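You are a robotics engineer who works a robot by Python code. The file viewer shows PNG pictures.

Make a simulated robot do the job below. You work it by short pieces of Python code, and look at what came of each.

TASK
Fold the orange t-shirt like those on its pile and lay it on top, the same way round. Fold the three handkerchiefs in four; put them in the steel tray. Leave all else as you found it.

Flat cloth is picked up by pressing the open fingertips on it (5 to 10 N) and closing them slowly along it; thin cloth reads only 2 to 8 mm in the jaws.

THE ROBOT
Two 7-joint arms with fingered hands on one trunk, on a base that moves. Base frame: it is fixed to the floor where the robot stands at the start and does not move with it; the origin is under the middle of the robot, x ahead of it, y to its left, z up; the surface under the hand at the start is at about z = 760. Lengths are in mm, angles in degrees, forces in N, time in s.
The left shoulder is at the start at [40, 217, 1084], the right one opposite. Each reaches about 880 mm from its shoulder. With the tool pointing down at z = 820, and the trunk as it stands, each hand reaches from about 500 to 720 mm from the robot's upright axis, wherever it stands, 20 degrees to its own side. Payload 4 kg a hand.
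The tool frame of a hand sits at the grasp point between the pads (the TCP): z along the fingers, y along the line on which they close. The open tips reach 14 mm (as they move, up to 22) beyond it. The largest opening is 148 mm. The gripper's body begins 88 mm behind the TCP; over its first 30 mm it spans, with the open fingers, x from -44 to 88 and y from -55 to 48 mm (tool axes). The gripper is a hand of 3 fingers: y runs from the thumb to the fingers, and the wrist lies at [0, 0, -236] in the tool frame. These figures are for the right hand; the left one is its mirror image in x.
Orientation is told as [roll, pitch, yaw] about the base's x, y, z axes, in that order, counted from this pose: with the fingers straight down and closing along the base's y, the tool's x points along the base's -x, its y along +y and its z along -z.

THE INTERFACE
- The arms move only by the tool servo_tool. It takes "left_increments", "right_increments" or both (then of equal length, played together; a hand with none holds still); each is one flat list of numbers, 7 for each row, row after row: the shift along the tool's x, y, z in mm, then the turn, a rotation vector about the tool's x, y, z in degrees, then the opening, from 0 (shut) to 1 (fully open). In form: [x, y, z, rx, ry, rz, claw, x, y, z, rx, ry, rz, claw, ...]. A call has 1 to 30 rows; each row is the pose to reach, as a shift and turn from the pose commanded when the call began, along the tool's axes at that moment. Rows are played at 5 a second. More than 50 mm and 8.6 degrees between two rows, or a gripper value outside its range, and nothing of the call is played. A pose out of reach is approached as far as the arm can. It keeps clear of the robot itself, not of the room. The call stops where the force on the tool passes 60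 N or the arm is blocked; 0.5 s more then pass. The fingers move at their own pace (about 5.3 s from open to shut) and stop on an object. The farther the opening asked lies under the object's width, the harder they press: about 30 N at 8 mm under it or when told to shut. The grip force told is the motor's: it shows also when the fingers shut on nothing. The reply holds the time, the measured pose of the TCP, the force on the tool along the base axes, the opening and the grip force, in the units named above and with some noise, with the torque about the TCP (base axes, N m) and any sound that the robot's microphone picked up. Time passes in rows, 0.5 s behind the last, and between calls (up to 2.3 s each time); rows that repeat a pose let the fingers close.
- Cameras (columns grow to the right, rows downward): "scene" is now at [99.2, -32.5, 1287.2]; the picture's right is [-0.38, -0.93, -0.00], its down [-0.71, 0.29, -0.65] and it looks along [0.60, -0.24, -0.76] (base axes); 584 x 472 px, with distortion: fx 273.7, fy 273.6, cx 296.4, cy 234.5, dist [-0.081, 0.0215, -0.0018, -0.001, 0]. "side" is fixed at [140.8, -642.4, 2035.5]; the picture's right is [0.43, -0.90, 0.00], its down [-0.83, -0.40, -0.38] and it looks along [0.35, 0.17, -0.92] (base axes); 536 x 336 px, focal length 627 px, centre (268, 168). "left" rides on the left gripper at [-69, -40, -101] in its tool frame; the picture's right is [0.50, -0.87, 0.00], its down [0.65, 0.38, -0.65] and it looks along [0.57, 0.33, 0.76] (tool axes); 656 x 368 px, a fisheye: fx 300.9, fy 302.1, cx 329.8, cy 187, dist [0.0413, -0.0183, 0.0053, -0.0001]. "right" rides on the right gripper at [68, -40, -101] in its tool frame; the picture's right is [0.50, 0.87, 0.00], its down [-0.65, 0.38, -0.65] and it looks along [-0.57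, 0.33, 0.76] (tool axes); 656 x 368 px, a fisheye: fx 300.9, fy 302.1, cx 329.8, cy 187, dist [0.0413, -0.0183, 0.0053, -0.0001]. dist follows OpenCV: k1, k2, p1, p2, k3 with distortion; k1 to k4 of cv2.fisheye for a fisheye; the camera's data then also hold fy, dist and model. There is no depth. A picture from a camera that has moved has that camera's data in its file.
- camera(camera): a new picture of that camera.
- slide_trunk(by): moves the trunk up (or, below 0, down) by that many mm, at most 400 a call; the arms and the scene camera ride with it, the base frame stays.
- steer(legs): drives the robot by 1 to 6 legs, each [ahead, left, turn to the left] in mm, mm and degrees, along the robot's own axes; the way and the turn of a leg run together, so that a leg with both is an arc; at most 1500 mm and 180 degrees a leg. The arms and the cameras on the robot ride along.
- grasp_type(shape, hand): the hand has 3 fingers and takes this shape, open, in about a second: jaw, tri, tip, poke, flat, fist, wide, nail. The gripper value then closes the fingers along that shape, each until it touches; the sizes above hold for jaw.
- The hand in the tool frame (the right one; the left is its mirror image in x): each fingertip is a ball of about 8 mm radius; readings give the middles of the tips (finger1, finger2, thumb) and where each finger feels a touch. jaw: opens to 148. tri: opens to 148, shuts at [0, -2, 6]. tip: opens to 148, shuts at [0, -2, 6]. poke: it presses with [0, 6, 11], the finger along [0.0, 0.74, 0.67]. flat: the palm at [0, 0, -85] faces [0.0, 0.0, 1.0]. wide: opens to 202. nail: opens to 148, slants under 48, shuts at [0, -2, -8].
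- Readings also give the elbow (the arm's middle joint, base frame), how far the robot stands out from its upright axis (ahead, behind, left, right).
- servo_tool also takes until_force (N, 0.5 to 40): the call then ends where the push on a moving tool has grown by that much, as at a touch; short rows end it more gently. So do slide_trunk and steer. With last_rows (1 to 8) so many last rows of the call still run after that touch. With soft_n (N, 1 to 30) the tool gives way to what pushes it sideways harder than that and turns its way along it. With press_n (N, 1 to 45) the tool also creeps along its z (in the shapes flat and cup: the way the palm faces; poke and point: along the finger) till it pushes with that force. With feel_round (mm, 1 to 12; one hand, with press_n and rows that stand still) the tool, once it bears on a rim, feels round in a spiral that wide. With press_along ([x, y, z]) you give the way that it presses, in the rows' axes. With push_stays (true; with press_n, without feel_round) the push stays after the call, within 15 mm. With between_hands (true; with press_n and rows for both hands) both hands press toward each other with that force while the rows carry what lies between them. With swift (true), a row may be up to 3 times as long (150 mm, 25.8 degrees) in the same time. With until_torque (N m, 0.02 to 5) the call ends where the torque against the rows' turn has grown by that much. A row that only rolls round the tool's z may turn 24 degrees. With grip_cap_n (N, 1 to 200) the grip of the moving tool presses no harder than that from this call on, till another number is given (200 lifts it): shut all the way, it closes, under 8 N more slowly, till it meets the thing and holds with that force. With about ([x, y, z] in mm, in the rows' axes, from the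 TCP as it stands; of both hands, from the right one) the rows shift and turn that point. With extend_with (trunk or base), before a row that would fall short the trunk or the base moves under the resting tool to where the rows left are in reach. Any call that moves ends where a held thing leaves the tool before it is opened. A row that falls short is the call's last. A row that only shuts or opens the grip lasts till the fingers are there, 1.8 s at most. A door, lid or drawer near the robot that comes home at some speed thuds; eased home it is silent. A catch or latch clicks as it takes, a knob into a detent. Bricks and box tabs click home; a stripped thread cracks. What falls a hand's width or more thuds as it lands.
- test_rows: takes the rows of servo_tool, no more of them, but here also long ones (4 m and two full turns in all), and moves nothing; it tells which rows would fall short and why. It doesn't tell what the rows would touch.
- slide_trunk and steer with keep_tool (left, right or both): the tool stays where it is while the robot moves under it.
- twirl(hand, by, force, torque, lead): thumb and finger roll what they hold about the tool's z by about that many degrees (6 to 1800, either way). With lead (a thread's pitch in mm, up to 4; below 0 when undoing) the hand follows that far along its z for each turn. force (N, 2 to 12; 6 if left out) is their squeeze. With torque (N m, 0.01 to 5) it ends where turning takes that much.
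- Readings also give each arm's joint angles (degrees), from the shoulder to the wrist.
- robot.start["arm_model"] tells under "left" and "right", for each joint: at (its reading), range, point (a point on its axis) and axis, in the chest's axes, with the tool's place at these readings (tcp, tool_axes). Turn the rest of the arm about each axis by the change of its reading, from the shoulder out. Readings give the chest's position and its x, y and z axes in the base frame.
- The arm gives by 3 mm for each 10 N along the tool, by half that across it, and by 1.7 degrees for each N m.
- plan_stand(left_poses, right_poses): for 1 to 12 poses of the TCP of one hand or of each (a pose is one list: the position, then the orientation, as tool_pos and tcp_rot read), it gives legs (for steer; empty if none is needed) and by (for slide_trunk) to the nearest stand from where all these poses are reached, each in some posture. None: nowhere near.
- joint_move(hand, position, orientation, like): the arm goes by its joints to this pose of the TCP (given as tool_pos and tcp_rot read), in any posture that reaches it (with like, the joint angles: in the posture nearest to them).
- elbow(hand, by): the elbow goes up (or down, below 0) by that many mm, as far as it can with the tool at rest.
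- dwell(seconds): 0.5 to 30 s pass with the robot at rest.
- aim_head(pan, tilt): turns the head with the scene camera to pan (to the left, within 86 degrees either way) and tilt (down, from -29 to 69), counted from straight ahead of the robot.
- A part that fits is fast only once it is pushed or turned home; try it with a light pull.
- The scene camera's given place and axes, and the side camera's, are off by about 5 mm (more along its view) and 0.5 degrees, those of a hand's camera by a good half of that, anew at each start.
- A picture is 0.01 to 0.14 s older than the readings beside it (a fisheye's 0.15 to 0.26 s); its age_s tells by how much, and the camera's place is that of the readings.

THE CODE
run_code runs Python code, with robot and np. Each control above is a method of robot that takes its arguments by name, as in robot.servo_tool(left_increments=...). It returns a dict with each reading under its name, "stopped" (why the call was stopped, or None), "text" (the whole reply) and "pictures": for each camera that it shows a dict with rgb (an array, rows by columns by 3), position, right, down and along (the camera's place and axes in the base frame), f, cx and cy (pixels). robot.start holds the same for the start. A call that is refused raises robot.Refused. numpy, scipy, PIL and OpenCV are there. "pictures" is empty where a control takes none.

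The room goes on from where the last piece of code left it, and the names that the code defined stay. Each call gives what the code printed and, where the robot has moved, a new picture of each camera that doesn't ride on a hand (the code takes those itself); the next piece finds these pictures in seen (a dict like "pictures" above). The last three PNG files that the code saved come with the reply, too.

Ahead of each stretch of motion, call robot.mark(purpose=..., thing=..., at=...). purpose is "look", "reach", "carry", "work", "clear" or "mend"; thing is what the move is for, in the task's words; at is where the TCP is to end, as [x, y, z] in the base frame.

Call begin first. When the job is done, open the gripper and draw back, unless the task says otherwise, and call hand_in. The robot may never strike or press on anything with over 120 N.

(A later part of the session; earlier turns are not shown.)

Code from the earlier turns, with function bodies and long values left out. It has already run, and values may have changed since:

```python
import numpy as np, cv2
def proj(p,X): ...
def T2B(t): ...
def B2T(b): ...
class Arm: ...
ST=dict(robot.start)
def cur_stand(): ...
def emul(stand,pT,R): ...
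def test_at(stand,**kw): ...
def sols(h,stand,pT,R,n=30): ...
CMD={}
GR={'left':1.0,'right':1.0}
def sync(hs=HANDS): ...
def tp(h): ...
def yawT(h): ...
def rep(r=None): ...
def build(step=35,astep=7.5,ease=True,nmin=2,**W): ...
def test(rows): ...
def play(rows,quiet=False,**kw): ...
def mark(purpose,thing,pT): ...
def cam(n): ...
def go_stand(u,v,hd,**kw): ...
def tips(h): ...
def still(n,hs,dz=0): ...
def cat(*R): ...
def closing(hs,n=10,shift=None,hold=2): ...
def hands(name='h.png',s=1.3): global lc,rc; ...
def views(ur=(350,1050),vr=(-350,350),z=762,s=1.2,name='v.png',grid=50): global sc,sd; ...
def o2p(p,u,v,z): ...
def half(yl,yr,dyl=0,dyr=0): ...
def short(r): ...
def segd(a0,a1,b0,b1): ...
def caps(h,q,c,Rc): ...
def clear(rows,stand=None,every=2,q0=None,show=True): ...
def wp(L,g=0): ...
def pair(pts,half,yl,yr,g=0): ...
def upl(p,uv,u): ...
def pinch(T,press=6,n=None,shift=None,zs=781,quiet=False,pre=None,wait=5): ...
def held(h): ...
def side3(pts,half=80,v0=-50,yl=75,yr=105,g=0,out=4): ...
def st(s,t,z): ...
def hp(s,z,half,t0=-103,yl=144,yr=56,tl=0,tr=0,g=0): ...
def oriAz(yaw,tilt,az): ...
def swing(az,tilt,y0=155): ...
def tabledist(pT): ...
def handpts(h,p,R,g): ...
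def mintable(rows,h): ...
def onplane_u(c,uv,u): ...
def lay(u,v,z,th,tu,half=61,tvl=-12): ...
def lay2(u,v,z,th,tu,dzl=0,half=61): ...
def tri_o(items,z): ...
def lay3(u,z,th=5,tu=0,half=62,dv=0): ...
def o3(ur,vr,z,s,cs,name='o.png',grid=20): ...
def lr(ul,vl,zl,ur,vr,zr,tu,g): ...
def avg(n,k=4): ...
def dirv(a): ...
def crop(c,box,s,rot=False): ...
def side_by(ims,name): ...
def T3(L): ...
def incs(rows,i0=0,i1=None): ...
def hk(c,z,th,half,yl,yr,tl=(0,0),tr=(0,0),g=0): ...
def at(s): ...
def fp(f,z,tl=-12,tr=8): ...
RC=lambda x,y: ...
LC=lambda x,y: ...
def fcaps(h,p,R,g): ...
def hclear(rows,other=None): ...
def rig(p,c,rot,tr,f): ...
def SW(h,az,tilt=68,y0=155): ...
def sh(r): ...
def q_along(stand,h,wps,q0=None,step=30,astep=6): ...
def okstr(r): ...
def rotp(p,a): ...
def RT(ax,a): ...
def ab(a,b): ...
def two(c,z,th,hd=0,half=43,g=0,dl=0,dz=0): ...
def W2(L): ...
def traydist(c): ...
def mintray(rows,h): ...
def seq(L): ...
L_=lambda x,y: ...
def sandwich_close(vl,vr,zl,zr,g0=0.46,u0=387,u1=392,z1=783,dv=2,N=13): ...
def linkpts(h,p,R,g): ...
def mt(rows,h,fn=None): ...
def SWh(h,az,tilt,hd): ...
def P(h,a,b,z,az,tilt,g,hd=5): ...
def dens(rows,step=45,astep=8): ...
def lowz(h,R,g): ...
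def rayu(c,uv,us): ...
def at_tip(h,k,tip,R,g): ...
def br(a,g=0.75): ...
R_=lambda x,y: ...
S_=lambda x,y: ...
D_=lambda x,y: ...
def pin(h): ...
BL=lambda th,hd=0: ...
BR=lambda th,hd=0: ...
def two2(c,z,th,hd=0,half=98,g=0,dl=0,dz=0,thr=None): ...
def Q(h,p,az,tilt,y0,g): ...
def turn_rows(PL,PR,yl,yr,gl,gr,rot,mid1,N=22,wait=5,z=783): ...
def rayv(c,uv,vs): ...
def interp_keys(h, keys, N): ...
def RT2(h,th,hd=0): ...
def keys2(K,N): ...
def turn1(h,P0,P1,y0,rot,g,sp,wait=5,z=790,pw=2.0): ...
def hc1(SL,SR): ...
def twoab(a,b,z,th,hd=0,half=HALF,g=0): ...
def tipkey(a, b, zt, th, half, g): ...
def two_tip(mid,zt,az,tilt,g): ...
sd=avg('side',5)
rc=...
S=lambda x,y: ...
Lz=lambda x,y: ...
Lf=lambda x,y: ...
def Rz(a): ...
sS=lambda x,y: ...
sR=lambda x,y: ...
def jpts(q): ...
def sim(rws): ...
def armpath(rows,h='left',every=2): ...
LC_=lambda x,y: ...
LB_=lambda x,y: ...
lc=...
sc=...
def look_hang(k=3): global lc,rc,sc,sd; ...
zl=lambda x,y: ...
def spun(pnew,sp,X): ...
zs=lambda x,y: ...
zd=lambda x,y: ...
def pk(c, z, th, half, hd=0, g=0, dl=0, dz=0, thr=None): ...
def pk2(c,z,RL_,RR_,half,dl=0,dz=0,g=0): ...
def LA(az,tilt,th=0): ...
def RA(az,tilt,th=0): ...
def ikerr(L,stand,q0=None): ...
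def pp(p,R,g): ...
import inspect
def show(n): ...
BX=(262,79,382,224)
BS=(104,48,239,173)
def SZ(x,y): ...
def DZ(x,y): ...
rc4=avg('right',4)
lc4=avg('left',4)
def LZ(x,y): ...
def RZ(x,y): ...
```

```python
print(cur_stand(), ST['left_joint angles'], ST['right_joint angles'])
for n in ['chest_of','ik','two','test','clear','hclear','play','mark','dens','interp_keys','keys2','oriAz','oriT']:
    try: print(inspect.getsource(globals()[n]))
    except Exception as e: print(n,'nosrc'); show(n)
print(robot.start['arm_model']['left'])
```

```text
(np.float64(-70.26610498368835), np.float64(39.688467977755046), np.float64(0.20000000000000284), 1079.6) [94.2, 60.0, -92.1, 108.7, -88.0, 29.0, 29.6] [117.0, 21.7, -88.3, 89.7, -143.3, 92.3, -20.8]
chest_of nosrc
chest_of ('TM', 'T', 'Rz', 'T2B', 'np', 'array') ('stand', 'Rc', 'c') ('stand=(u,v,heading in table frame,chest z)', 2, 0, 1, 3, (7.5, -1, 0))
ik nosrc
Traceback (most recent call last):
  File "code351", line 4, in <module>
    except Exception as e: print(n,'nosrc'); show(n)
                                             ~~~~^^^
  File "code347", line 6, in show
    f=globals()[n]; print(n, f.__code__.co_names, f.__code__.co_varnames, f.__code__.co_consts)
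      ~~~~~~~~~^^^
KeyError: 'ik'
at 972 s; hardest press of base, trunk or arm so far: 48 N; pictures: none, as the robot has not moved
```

```python
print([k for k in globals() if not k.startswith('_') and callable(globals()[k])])
st=cur_stand()
C2=np.array([529,51,955.]); P1=np.array([548,50,998.]); Q1=np.array([556,92,945.]); X11=np.array([563,87,983.])
pR0=pin('right'); print(pR0, globals().get('pL'))
for vR in (-15,-80,-140,-200):
  for azR in (5,-15,-30,-45,-60):
    out=[]
    for azL in (0,15,30):
        a=np.radians(azR-5); M=np.array([[np.cos(a),-np.sin(a),0],[np.sin(a),np.cos(a),0],[0,0,1]])
        pR=np.array([594,vR,1173.]); G=pR+M@(np.array([546,69,970.])-pR0)
        out.append(ikerr([((G,SW('left',azL,75,120),0.28),(pR,RA(azR,56),0))],st))
    print(vR,azR,G.round(),out)
```

```text
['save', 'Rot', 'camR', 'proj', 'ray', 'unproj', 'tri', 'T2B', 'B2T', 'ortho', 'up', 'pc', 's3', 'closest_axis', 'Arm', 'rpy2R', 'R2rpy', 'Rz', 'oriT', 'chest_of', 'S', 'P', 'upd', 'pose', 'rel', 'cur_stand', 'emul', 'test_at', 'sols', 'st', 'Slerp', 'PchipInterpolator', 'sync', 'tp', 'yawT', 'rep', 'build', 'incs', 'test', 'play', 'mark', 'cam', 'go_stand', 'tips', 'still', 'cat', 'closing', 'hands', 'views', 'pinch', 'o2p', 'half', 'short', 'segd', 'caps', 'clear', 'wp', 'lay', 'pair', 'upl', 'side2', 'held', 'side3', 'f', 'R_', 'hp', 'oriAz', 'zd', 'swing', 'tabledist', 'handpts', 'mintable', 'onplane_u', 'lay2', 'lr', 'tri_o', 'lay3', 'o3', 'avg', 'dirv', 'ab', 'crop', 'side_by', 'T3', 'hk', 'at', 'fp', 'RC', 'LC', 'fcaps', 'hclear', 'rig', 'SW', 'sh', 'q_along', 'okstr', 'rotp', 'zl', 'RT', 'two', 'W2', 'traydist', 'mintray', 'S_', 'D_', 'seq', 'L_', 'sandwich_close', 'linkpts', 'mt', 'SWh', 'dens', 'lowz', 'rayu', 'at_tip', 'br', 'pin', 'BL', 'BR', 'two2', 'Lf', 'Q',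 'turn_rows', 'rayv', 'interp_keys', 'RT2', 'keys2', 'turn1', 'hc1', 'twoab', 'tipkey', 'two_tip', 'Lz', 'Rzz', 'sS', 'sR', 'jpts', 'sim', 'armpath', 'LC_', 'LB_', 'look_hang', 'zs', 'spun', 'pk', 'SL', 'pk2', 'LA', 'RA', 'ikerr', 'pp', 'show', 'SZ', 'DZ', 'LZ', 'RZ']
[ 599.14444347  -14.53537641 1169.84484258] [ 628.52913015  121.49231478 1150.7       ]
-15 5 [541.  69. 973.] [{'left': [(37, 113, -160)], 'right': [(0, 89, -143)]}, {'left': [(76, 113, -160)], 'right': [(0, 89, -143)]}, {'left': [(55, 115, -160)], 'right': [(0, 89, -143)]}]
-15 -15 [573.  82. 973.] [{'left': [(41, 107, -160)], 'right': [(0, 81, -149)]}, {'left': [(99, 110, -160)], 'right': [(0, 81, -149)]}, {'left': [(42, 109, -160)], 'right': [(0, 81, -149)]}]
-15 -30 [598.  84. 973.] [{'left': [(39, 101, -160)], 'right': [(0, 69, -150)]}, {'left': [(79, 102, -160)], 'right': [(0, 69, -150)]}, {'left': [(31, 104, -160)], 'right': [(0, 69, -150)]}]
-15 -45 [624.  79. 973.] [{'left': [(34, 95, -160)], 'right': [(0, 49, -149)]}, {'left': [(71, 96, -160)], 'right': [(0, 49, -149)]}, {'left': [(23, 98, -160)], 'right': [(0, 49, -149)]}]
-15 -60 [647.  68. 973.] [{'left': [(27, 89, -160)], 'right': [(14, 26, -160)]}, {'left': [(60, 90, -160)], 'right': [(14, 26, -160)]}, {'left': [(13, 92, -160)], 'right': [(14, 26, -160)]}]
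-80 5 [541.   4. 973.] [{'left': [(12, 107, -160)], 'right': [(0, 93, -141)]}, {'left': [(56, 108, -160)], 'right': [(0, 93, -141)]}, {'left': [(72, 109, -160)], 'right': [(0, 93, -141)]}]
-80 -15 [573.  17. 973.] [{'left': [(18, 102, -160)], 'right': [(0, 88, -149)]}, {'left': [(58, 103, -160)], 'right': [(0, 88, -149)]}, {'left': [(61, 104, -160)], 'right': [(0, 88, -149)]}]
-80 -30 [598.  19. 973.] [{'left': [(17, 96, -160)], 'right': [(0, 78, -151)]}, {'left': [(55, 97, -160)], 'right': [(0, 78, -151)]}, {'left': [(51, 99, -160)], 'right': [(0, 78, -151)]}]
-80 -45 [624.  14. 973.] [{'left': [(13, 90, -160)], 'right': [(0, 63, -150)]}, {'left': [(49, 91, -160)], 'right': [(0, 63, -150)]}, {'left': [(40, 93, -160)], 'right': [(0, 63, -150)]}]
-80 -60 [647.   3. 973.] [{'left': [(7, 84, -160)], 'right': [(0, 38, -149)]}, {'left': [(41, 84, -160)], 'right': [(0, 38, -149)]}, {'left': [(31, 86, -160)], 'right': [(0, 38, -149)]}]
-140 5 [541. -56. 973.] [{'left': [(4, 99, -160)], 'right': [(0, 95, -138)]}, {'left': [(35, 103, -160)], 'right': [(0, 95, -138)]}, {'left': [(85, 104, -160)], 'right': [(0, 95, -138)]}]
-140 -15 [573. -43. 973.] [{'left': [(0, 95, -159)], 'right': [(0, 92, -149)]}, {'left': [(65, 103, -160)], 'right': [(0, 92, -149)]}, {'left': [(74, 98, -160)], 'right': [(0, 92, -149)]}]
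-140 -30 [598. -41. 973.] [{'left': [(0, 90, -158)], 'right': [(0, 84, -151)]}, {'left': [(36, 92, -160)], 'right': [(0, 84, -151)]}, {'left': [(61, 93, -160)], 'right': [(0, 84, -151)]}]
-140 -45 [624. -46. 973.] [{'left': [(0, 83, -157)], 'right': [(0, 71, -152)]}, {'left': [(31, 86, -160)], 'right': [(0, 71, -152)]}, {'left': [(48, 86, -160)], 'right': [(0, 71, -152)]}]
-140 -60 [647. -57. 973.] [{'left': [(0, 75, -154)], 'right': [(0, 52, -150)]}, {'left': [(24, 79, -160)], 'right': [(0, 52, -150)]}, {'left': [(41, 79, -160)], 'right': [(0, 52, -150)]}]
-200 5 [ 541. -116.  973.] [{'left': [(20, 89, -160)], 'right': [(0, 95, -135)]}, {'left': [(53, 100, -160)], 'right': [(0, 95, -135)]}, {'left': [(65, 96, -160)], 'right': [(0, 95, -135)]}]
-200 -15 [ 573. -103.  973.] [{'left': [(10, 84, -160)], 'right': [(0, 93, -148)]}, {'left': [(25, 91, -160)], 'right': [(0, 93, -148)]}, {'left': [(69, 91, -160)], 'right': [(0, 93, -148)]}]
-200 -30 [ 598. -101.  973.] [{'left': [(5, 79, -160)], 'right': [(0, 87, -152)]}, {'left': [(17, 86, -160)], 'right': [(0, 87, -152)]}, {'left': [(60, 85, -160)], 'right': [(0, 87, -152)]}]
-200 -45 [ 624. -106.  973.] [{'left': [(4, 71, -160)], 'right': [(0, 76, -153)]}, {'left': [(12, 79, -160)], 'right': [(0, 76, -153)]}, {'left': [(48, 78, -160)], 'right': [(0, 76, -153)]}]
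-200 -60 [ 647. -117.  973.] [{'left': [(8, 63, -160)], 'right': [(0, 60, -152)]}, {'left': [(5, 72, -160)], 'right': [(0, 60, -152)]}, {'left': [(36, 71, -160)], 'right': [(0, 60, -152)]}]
at 972 s; hardest press of base, trunk or arm so far: 48 N; pictures: none, as the robot has not moved
```

```python
m=robot.start['arm_model']['left']
print(m)
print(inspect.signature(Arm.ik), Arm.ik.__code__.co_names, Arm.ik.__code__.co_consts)
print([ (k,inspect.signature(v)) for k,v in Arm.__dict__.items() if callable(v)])
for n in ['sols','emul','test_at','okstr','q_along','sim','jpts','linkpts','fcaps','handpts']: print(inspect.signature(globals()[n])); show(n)
```

```text
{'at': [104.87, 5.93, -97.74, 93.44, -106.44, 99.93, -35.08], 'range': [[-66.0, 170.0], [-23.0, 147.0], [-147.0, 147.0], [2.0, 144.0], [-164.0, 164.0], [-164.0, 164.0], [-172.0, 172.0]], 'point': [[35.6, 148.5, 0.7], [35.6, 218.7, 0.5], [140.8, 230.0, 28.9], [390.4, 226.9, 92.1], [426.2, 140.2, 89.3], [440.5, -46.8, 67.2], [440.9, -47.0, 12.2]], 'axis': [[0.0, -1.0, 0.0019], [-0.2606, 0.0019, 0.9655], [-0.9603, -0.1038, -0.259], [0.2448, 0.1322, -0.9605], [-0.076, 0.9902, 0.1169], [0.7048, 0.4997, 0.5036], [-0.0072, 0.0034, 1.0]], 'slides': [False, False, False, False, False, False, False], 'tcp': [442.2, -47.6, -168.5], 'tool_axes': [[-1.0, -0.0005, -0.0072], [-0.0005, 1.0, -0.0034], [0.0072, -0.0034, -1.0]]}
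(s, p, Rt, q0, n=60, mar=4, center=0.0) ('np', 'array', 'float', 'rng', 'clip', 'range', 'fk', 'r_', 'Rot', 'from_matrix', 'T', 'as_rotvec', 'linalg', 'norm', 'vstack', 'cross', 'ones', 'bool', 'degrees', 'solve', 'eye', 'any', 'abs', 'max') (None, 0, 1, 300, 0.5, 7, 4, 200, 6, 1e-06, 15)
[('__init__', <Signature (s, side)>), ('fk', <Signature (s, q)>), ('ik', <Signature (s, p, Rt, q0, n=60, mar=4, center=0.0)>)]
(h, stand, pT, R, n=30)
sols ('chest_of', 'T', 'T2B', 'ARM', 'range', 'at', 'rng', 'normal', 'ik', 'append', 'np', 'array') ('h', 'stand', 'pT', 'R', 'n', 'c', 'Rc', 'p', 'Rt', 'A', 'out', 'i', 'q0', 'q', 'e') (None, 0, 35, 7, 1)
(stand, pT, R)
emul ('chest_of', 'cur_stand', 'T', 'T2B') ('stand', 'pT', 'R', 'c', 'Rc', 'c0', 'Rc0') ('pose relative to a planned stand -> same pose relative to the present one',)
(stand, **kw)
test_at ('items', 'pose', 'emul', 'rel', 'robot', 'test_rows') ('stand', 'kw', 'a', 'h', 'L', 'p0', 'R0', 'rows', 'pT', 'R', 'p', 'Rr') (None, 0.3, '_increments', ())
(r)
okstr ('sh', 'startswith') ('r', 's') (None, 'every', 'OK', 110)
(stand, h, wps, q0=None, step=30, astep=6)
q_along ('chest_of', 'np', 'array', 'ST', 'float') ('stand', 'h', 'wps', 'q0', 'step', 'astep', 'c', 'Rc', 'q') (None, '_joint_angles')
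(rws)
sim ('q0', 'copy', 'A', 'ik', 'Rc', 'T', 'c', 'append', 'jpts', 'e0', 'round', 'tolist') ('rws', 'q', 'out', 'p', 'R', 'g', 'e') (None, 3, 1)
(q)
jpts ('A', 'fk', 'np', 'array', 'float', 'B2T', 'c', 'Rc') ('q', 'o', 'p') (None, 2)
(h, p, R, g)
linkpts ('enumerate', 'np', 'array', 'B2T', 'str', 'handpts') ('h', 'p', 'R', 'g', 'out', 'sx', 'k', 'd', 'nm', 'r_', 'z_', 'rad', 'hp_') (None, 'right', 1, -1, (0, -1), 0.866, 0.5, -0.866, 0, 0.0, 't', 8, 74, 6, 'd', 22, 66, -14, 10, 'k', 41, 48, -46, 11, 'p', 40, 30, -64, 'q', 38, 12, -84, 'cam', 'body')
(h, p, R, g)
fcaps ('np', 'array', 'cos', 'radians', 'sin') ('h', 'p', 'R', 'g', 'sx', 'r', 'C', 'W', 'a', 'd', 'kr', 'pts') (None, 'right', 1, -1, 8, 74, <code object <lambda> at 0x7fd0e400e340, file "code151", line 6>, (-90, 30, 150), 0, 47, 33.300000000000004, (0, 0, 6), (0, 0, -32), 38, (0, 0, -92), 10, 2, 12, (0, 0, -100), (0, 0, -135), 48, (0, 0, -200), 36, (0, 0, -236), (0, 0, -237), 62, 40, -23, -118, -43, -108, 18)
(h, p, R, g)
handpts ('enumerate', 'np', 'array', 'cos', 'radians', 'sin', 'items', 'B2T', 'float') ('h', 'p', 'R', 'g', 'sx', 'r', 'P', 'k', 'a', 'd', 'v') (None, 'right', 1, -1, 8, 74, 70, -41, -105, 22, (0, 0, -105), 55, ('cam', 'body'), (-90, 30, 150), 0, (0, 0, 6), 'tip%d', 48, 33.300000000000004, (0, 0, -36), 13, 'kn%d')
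at 972 s; hardest press of base, trunk or arm so far: 48 N; pictures: none, as the robot has not moved
```

```python
stn=cur_stand()
def Gof(pR,azR,X=np.array([546,69,970.])):
    a=np.radians(azR-5); M=np.array([[np.cos(a),-np.sin(a),0],[np.sin(a),np.cos(a),0],[0,0,1]])
    return np.array(pR,float)+M@(X-np.array([594,-15,1173.]))
for pR,azR in [((594,-15,1173),-40),((620,30,1210),-35),((640,-15,1230),-45),((640,60,1200),-30)]:
    G=Gof(pR,azR); print('R',pR,azR,G.round(),ikerr([((tp('left'),SW('left',52,66,135),0.28),(np.array(pR,float),RA(azR,56),0))],stn)[0]['right'])
    for tilt in (50,60,70):
        print('   tilt',tilt,[ (azL,ikerr([((G,SW('left',azL,tilt,120),0.28),(np.array(pR,float),RA(azR,56),0))],stn)[0]['left'][0]) for azL in (0,10,20,30,40)])
```

```text
Traceback (most recent call last):
  File "code354", line 6, in <module>
    G=Gof(pR,azR); print('R',pR,azR,G.round(),ikerr([((tp('left'),SW('left',52,66,135),0.28),(np.array(pR,float),RA(azR,56),0))],stn)[0]['right'])
                                              ~~~~~~~~~~~~~~~~~~~~~~~~~~~~~~~~~~~~~~~~~~~~~~~~~~~~~~~~~~~~~~~~~~~~~~~~~~~~~~~~~~~~~~~^^^
KeyError: 0
at 972 s; hardest press of base, trunk or arm so far: 48 N; pictures: none, as the robot has not moved
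```

```python
r_=ikerr([((tp('left'),SW('left',52,66,135),0.28),(np.array([594,-15,1173.]),RA(5,56),0))],stn); print(r_)
for pR,azR in [((594,-15,1173),-40),((620,30,1210),-35),((640,-15,1230),-45),((640,60,1200),-30)]:
    G=Gof(pR,azR); print('R',pR,azR,G.round(),ikerr([((tp('left'),SW('left',52,66,135),0.28),(np.array(pR,float),RA(azR,56),0))],stn)['right'])
    for tilt in (50,60,70):
        print('   tilt',tilt,[ (azL,ikerr([((G,SW('left',azL,tilt,120),0.28),(np.array(pR,float),RA(azR,56),0))],stn)['left'][0]) for azL in (0,10,20,30,40)])
```

```text
{'left': [(0, 108, -86)], 'right': [(0, 89, -143)]}
R (594, -15, 1173) -40 [619.  78. 970.] [(0, 57, -149)]
   tilt 50 [(0, (0, 89, -151)), (10, (0, 92, -146)), (20, (0, 92, -138)), (30, (0, 90, -126)), (40, (0, 86, -109))]
   tilt 60 [(0, (0, 96, -156)), (10, (0, 98, -160)), (20, (0, 98, -159)), (30, (0, 96, -147)), (40, (0, 92, -127))]
   tilt 70 [(0, (15, 98, -160)), (10, (36, 97, -160)), (20, (48, 98, -160)), (30, (9, 99, -160)), (40, (0, 95, -146))]
R (620, 30, 1210) -35 [ 637.  125. 1007.] [(0, 30, -146)]
   tilt 50 [(0, (0, 87, -144)), (10, (0, 89, -137)), (20, (0, 88, -127)), (30, (0, 85, -113)), (40, (0, 80, -97))]
   tilt 60 [(0, (0, 95, -157)), (10, (0, 96, -157)), (20, (0, 95, -148)), (30, (0, 92, -132)), (40, (0, 87, -107))]
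   tilt 70 [(0, (12, 98, -160)), (10, (33, 98, -160)), (20, (16, 98, -160)), (30, (0, 97, -152)), (40, (0, 91, -125))]
R (640, -15, 1230) -45 [ 673.   76. 1027.] [(19, 16, -160)]
   tilt 50 [(0, (0, 71, -137)), (10, (0, 73, -130)), (20, (0, 73, -120)), (30, (0, 70, -106)), (40, (0, 65, -92))]
   tilt 60 [(0, (0, 80, -157)), (10, (0, 82, -151)), (20, (0, 82, -141)), (30, (0, 79, -125)), (40, (0, 74, -100))]
   tilt 70 [(0, (0, 86, -157)), (10, (4, 88, -160)), (20, (3, 88, -160)), (30, (0, 85, -147)), (40, (0, 80, -118))]
R (640, 60, 1200) -30 [649. 156. 997.] [(7, 26, -160)]
   tilt 50 [(0, (0, 87, -143)), (10, (0, 87, -136)), (20, (0, 86, -124)), (30, (0, 82, -109)), (40, (0, 77, -93))]
   tilt 60 [(0, (0, 94, -159)), (10, (0, 95, -156)), (20, (0, 93, -145)), (30, (0, 90, -127)), (40, (0, 83, -99))]
   tilt 70 [(0, (19, 96, -160)), (10, (37, 96, -160)), (20, (9, 97, -160)), (30, (0, 94, -147)), (40, (0, 87, -111))]
at 972 s; hardest press of base, trunk or arm so far: 48 N; pictures: none, as the robot has not moved
```

```python
sync(); GR['right']=0
pRc=B2T(CMD['right'][0]); print(pRc, tp('right'))
azR=-42
def spn(X,az=azR,p=pRc):
    a=np.radians(az-5); M=np.array([[np.cos(a),-np.sin(a),0],[np.sin(a),np.cos(a),0],[0,0,1]])
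    return p+M@(np.array(X,float)-pRc)
G=spn([548,68,971]); print(G, spn(C2), spn(P1), spn(Q1), spn(X11))
RLg=SW('left',14,57,120)
zT=B2T(T2B(np.zeros(3))+RLg[:,2]); print(zT)
pre=G-np.array([0.93,0.1,-0.35])*95
print(pre)
rows=build(step=22,astep=4,left=[(pre,RLg,0.4)],right=[(pRc,RA(azR,56),0)])
print(len(rows['left']), test(rows)); print(hclear(rows)); clear(rows); armpath(rows)
```

```text
[ 594.18914646  -14.96890873 1173.2       ] [ 594.18914646  -14.96890873 1173.2       ]
[623.36784284  75.3963542  971.        ] [597.97686107  77.69810241 955.        ] [610.20347621  63.12038372 998.        ] [646.37631856  85.91348523 945.        ] [647.49353857  77.38401752 983.        ]
[ 0.81375847 -0.20289277 -0.54463904]
[ 535.01784284   65.8963542  1004.25      ]
test 14 rows: every row is in reach
14 True
hand clearance (77, 11, 8, 8)
77
clearance (65, 12, 'wrist', 'wrist') ik err 0.2 {'left': [106, 24, -100, 114, -161, 85, 94], 'right': [123, -6, -108, 54, -149, 122, -10]}
elbow/wrist [([181, 560, 1096], [384, 368, 1098], np.float64(0.0)), ([196, 548, 1110], [374, 333, 1105], np.float64(0.0)), ([217, 529, 1113], [365, 292, 1112], np.float64(0.0)), ([241, 504, 1121], [357, 249, 1119], np.float64(0.0)), ([264, 471, 1134], [350, 206, 1124], np.float64(0.0)), ([285, 433, 1150], [346, 161, 1129], np.float64(0.0)), ([298, 395, 1168], [344, 122, 1132], np.float64(0.1)), ([300, 387, 1174], [343, 114, 1133], np.float64(0.2))]
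[ 107.   24. -101.  114. -160.   84.   95.]
at 972 s; hardest press of base, trunk or arm so far: 48 N; pictures: scene, side
```

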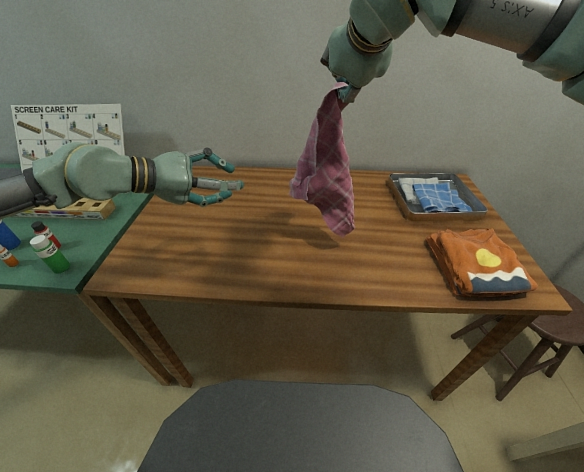

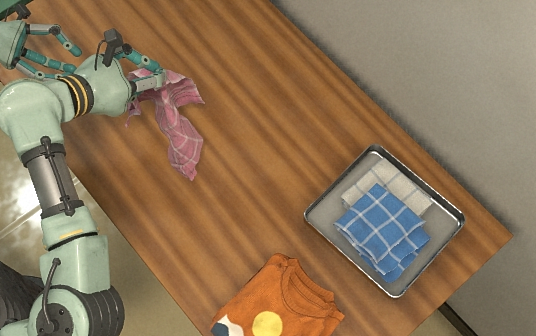

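```python
RLp=SW('left',14,55,120)
rows=build(step=22,astep=3.2,left=[(pre,RLp,0.4)],right=[(pRc,RA(azR,56),0)])
print(len(rows['left']))
if test(rows):
    mark('reach','pink handkerchief, second corner',pre)
    play(rows)
```

```text
17
test 17 rows: every row is in reach
  | left joints allow a turn about the tool's z of: [320.0, -90.0]
  | right joints allow a turn about the tool's z of: [190.0, -170.0]
  | hardest press of base, trunk or arm so far: 48 N
L T [ 534.2   65.8 1005.3] yaw 121.3 zT [ 0.8  -0.2  -0.57] F [ 1.8 -0.9  1.7] w 55.6 gf 0.1 q [108, 25, -101, 114, -156, 83, 94]
R T [ 594.5  -15.2 1173.1] yaw 119.9 zT [ 0.61 -0.56 -0.56] F [ 2.  -3.5 -0.5] w 8.2 gf 30.0 q [126, -7, -113, 54, -142, 119, -8]
t 976.2 stand [ -70.3   39.7    0.2 1077.3]
at 976 s; hardest press of base, trunk or arm so far: 48 N; pictures: scene, side
```

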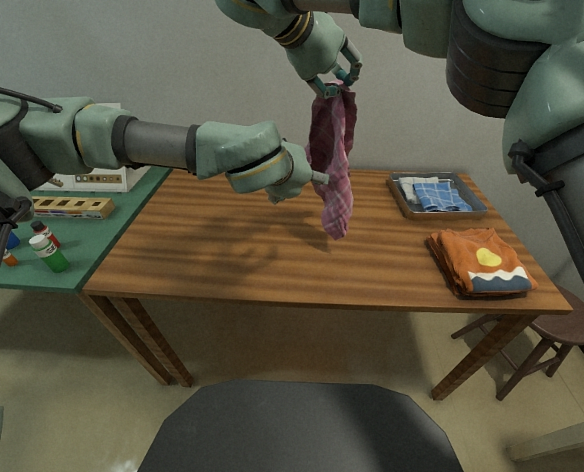

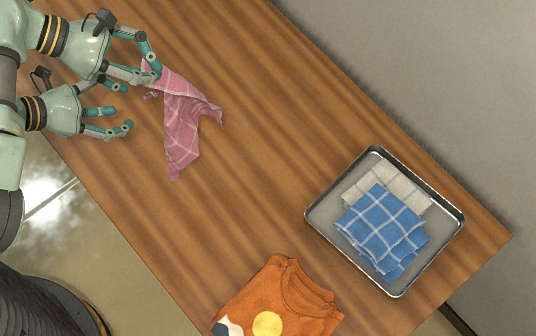

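```python
look_hang(3)
side_by([crop(lc,(0,0,656,368),1.5),crop(rc,(0,0,656,368),1.5)],'b.png')
BX=(232,79,382,244); BS=(104,28,239,173)
side_by([crop(sc,BX,6),crop(sd,BS,7)],'a.png')
for nm,X in dict(C2=C2,P1=P1,Q1=Q1,X11=X11).items():
    print(nm,spn(X).round(),[proj(c,T2B(spn(X))).round(1) for c in (sc,sd,lc,rc)])
print(tips('left'))
```

```text
C2 [598.  78. 955.] [array([297.2, 181. ]), array([145.9,  96.9]), array([315.7,  55.7]), array([267.4, 283.6])]
P1 [610.  63. 998.] [array([304., 162.]), array([151.6,  87.2]), array([390.9,  81.1]), array([261.5, 266.8])]
Q1 [646.  86. 945.] [array([295. , 174.2]), array([163.8,  82.6]), array([342.8,  12.6]), array([238., 256.])]
X11 [647.  77. 983.] [array([298.5, 160.2]), array([164. ,  75.2]), array([393.9,  30.7]), array([232.8, 248.5])]
[[ 526.10473948   86.40650036  974.43481342]
 [ 530.06697812   28.41546247 1002.43124516]
 [ 561.44443034   78.49699224 1028.10040697]]
at 976 s; hardest press of base, trunk or arm so far: 48 N; pictures: b.png, a.png
```

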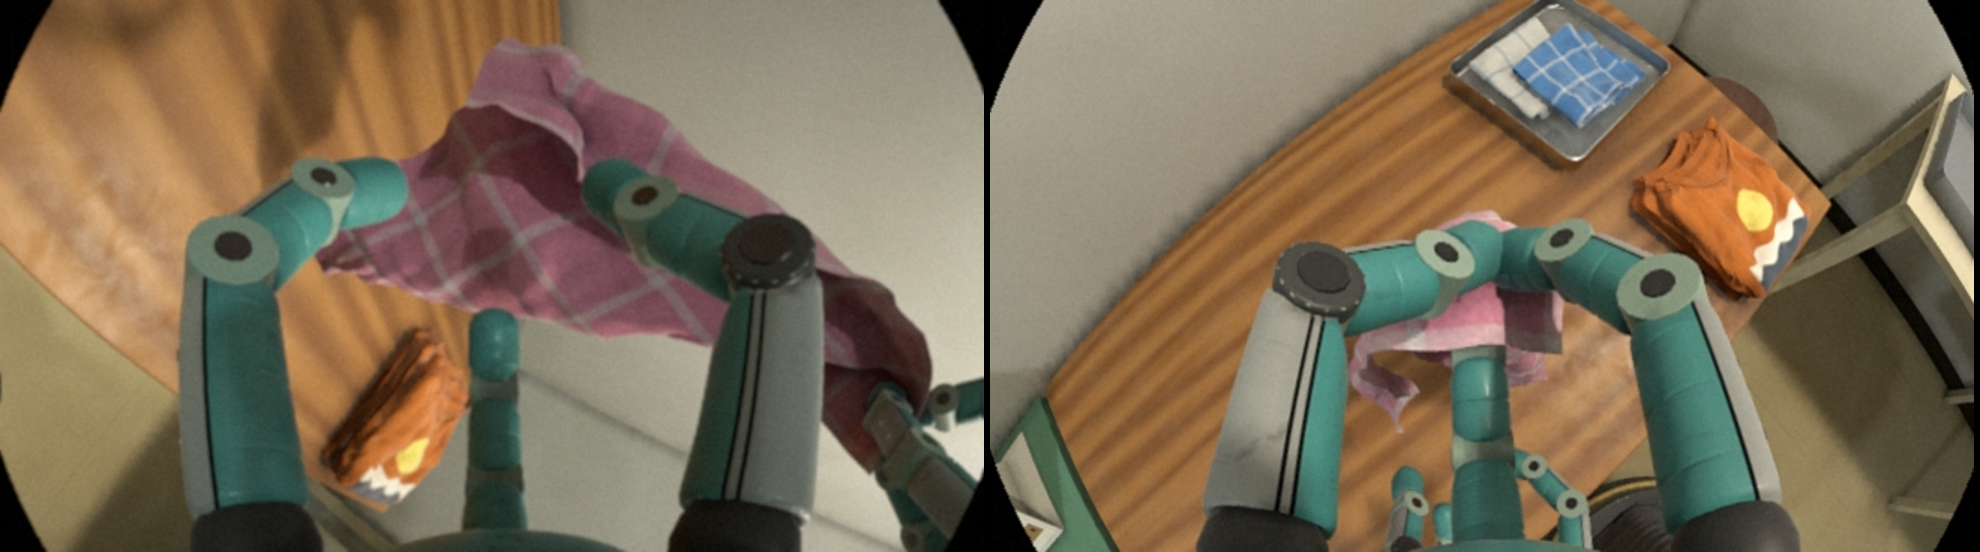

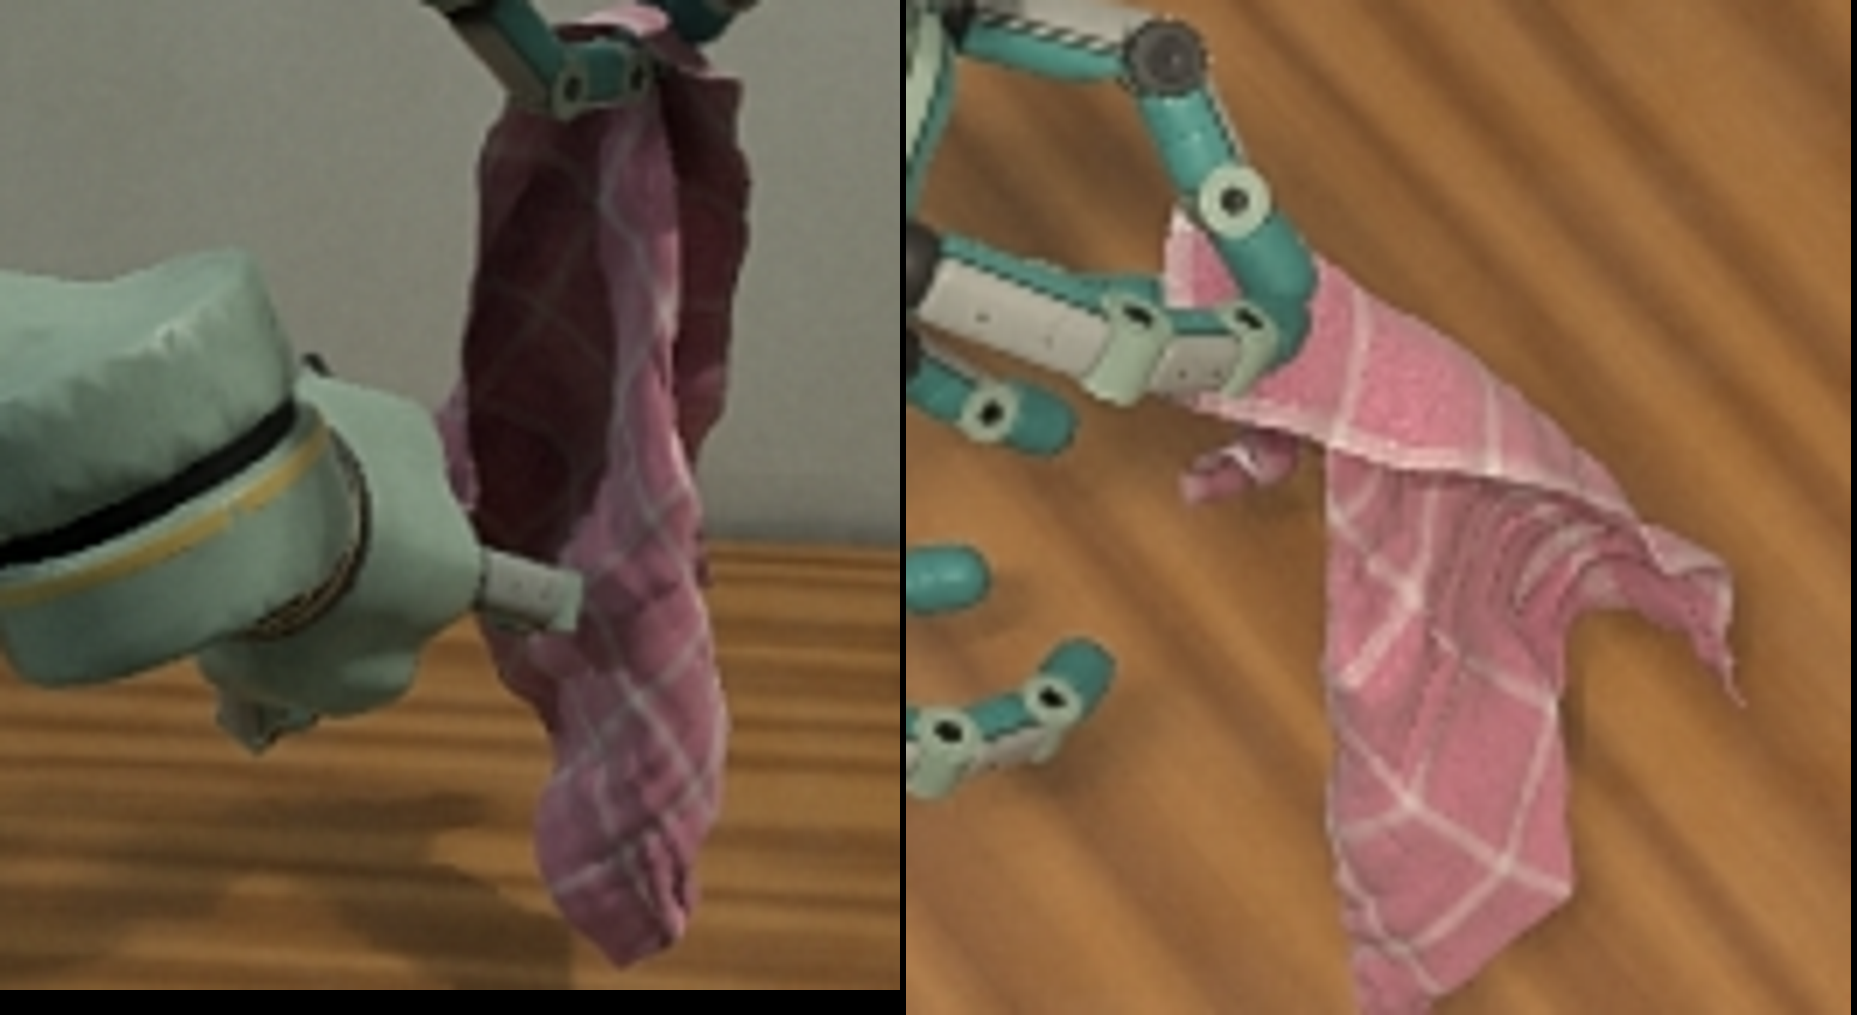

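```python
look_hang(4); lc=avg('left',4); rc=avg('right',4)
side_by([crop(lc,(270,10,450,150),6),crop(rc,(225,205,305,295),9)],'b.png')
side_by([crop(sd,(125,65,185,115),14)],'a.png')
```

```text
at 976 s; hardest press of base, trunk or arm so far: 48 N; pictures: b.png, a.png
```

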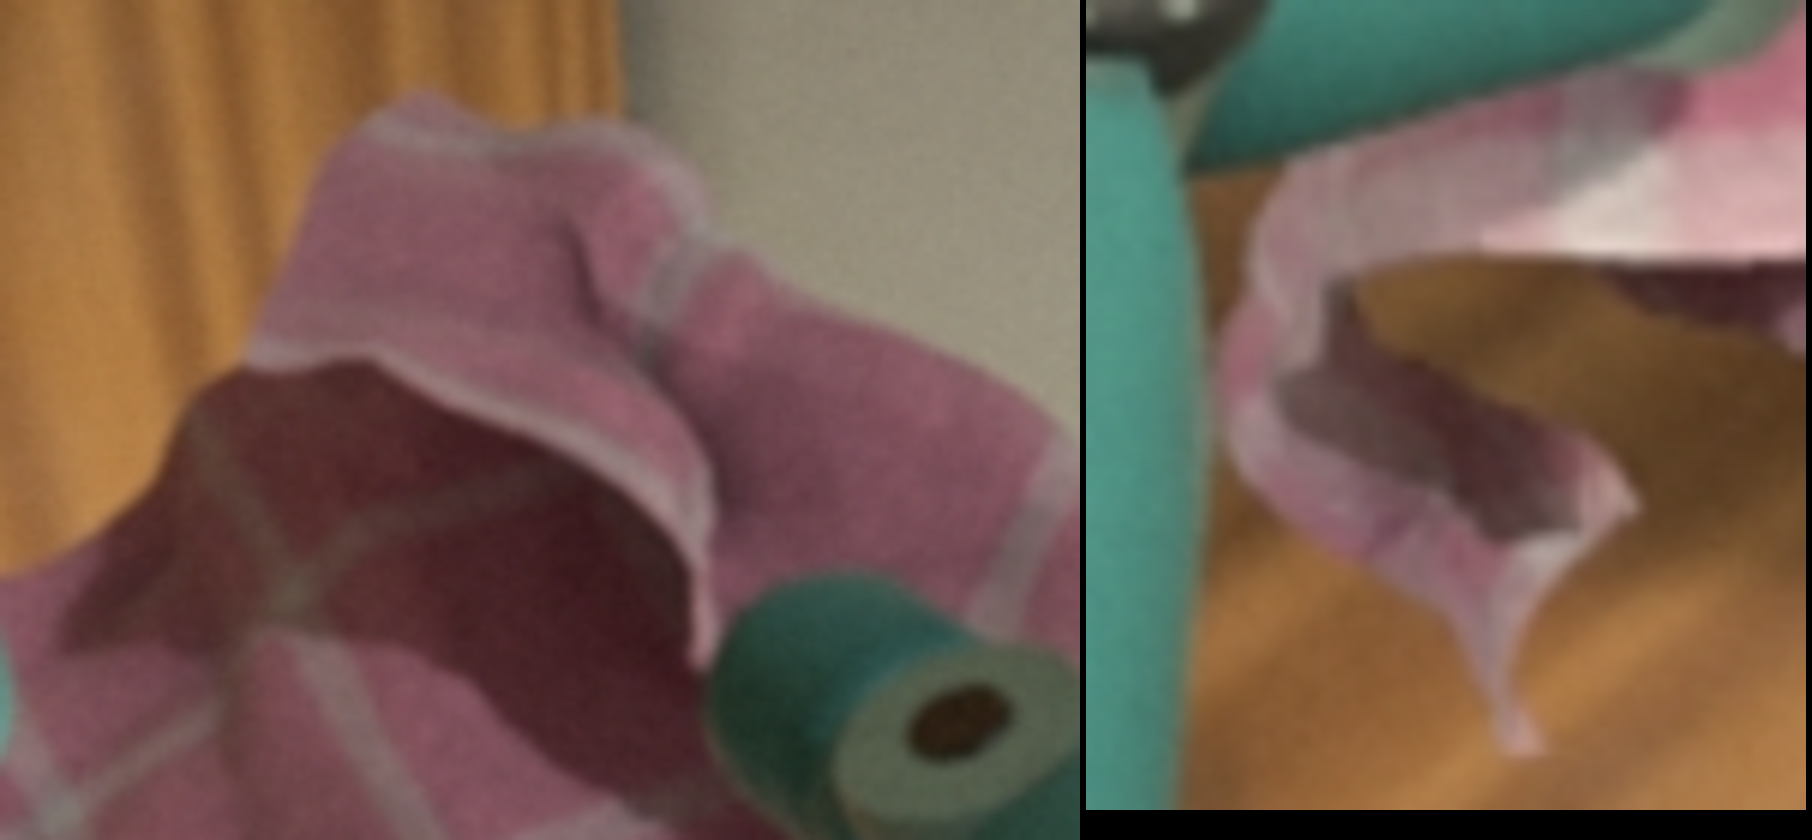

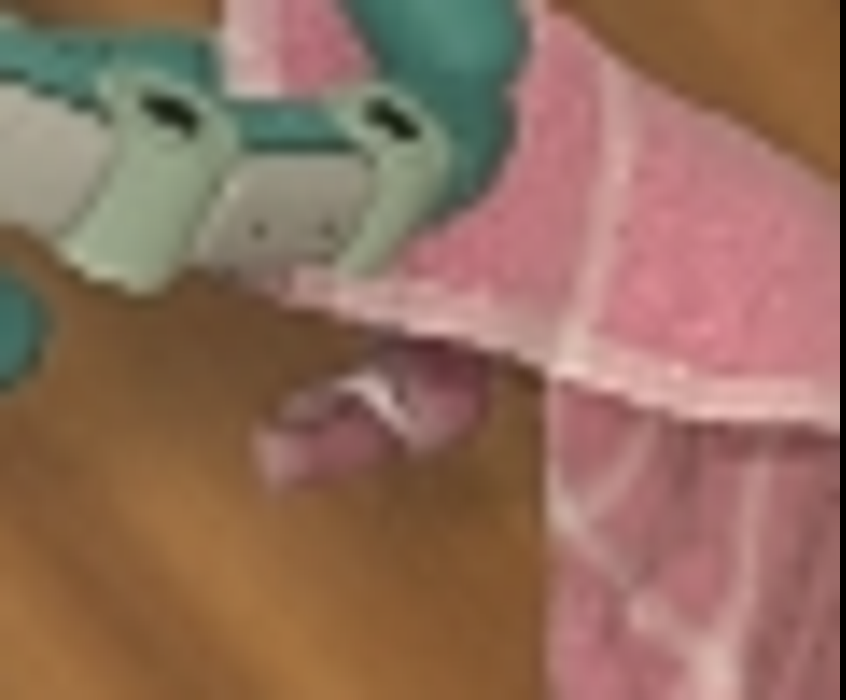

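```python
def LZ(x,y): return (270+x/6-0.5,10+y/6-0.5)
def RZ(x,y): return (225+(x-1086)/9-0.5,205+y/9-0.5)
def DZ(x,y): return (125+x/14-0.5,65+y/14-0.5)
print('C2',T3([(lc,LZ(247,360)),(rc,RZ(1530,750)),(sd,DZ(275,487))]),T3([(lc,LZ(247,360)),(rc,RZ(1530,750))]),T3([(lc,LZ(247,360)),(sd,DZ(275,487))]))
print('P.5',T3([(lc,LZ(450,400)),(rc,RZ(1500,680))]))
print('P1',T3([(lc,LZ(690,530)),(rc,RZ(1545,550))]),T3([(lc,LZ(690,530)),(sd,DZ(365,385))]))
print('P1b',T3([(lc,LZ(705,665)),(rc,RZ(1635,510))]),T3([(lc,LZ(705,665)),(sd,DZ(420,445))]))
print('Q1',T3([(lc,LZ(370,120)),(rc,RZ(1330,540))]),T3([(lc,LZ(370,120)),(rc,RZ(1400,580))]))
print('X11',T3([(lc,LZ(700,240)),(rc,RZ(1240,420))]))
for X in (C2,P1,Q1,X11): print(spn(X).round())
```

```text
C2 (array([590.,  74., 957.]), [1.3, 0.9, 1.6]) (array([589.,  74., 957.]), [0.7, 0.7]) (array([591.,  74., 957.]), [1.3, 1.3])
P.5 (array([597.,  69., 975.]), [0.2, 0.2])
P1 (array([603.,  53., 996.]), [1.6, 1.6]) (array([602.,  56., 998.]), [0.2, 0.2])
P1b (array([ 599.,   41., 1000.]), [0.7, 0.7]) (array([ 601.,   42., 1001.]), [1.1, 1.1])
Q1 (array([628.,  80., 946.]), [0.7, 0.7]) (array([621.,  79., 949.]), [5.1, 5.1])
X11 (array([638.,  70., 983.]), [2.1, 2.1])
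[598.  78. 955.]
[610.  63. 998.]
[646.  86. 945.]
[647.  77. 983.]
at 976 s; hardest press of base, trunk or arm so far: 48 N; pictures: none, as the robot has not moved
```

```python
C2n=np.array([590,74,957.]); Ph=np.array([597,69,975.]); P1n=np.array([602,55,997.]); P1b=np.array([600,41,1000.]); Q1n=np.array([628,80,946.]); X11n=np.array([638,70,983.])
P2n=spn([558,38,1023])+[-8,-6,0]; Q2n=spn([592,99,930])+[-10,-6,0]; X21=np.array([640,62,1020.])
print(P2n,Q2n)
tris=[(C2n,Ph,Q1n),(Ph,Q1n,X11n),(Ph,P1n,X11n),(P1n,P1b,X11n),(P1b,P2n,X21),(P1b,X11n,X21),(Q1n,X11n,Q2n)]
pts=np.array([A*i/8+B*j/8+C*(8-i-j)/8 for A,B,C in tris for i in range(9) for j in range(9-i)])
c_=fcaps('left',T2B(G),RLp,0.4); print(len(c_),c_[0])
def fdist(pT,R,g):
    out=[]
    for a_,b_,r in fcaps('left',T2B(pT),R,g)[:6]:
        a_=B2T(a_); b_=B2T(b_); t=np.clip(((pts-a_)@(b_-a_))/((b_-a_)@(b_-a_)),0,1)
        out.append(round(np.min(np.linalg.norm(pts-(a_+t[:,None]*(b_-a_)),axis=1))-r))
    return out
Gp=np.array([620,70,973.]); nrm=np.array([-0.017,0.9,0.433])
RLg=SW('left',10,58,106); dT=B2T(T2B(np.zeros(3))+RLg[:,2]); print(dT)
for off in (0,5,9,13):
    print('off',off)
    for f in (0.4,0.55,0.7,0.85,1):
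        p=tp('left')*(1-f)+f*(Gp-6*dT+off*nrm)
        print('  ',f,p.round(),fdist(p,RLg,0.4))
```

```text
[ 600.24721539   41.62286638 1023.        ] [666.04773543  58.35874049 930.        ]
10 (array([ 631.57836289, -179.97381953,  994.23222503]), array([ 622.78897551, -158.86688932, 1032.14584483]), 10)
[ 0.83516434 -0.14726201 -0.52991926]
off 0
   0.4 [567.  68. 994.] [22, 50, 34, 70, 27, 69]
   0.55 [579.  69. 989.] [18, 44, 26, 58, 18, 59]
   0.7 [591.  69. 985.] [12, 38, 21, 47, 13, 50]
   0.85 [603.  70. 981.] [6, 32, 21, 38, 12, 43]
   1 [615.  71. 976.] [1, 25, 22, 29, 11, 38]
off 5
   0.4 [567.  70. 995.] [24, 52, 33, 69, 28, 70]
   0.55 [579.  71. 990.] [20, 46, 25, 57, 20, 61]
   0.7 [591.  73. 986.] [15, 41, 19, 46, 16, 52]
   0.85 [603.  74. 982.] [9, 35, 18, 35, 16, 46]
   1 [615.  75. 978.] [6, 30, 18, 26, 15, 42]
off 9
   0.4 [566.  71. 995.] [25, 53, 33, 69, 29, 71]
   0.55 [579.  73. 991.] [22, 48, 24, 57, 22, 62]
   0.7 [591.  75. 988.] [17, 43, 18, 45, 19, 55]
   0.85 [603.  77. 984.] [12, 39, 15, 34, 19, 49]
   1 [615.  79. 980.] [10, 34, 16, 24, 19, 46]
off 13
   0.4 [566.  73. 996.] [27, 55, 33, 69, 30, 72]
   0.55 [579.  75. 992.] [23, 50, 23, 56, 24, 64]
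   0.7 [591.  78. 989.] [20, 46, 17, 44, 22, 57]
   0.85 [603.  80. 985.] [15, 42, 12, 33, 22, 52]
   1 [615.  83. 982.] [14, 38, 12, 22, 23, 49]
at 976 s; hardest press of base, trunk or arm so far: 48 N; pictures: none, as the robot has not moved
```

```python
pg=Gp-6*dT+8*nrm
rows=build(step=14,astep=3,left=[(0.5*(tp('left')+pg)+[0,2,0],SW('left',12,56,112),0.38),(pg,RLg,0.32)])
if test(rows):
    mark('reach','pink handkerchief, second corner',pg)
    play(rows)
lc=avg('left',3); rc=avg('right',3); sd=avg('side',2)
side_by([crop(lc,(200,60,480,300),4),crop(rc,(215,205,335,325),6)],'b.png')
print(tips('left'))
```

```text
test 9 rows: every row is in reach
  | left joints allow a turn about the tool's z of: [300.0, -100.0]
  | hardest press of base, trunk or arm so far: 48 N
L T [614.3  77.3 980.6] yaw 108.6 zT [ 0.84 -0.15 -0.53] F [ 1.4 -0.9  1.4] w 47.4 gf 0.0 q [105, 21, -106, 99, -158, 73, 83]
R T [ 594.6  -15.  1173.1] yaw 120.1 zT [ 0.62 -0.56 -0.56] F [ 2.1 -3.3 -0.5] w 8.2 gf 30.4 q [126, -7, -113, 54, -142, 119, -8]
t 978.7 stand [ -70.3   39.7    0.2 1078. ]
[[ 610.69876352  100.12614542  958.40687865]
 [ 610.32713822   45.90499701  970.7656391 ]
 [ 636.21768309   82.82141487 1003.87512081]]
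at 979 s; hardest press of base, trunk or arm so far: 48 N; pictures: scene, side, b.png
```

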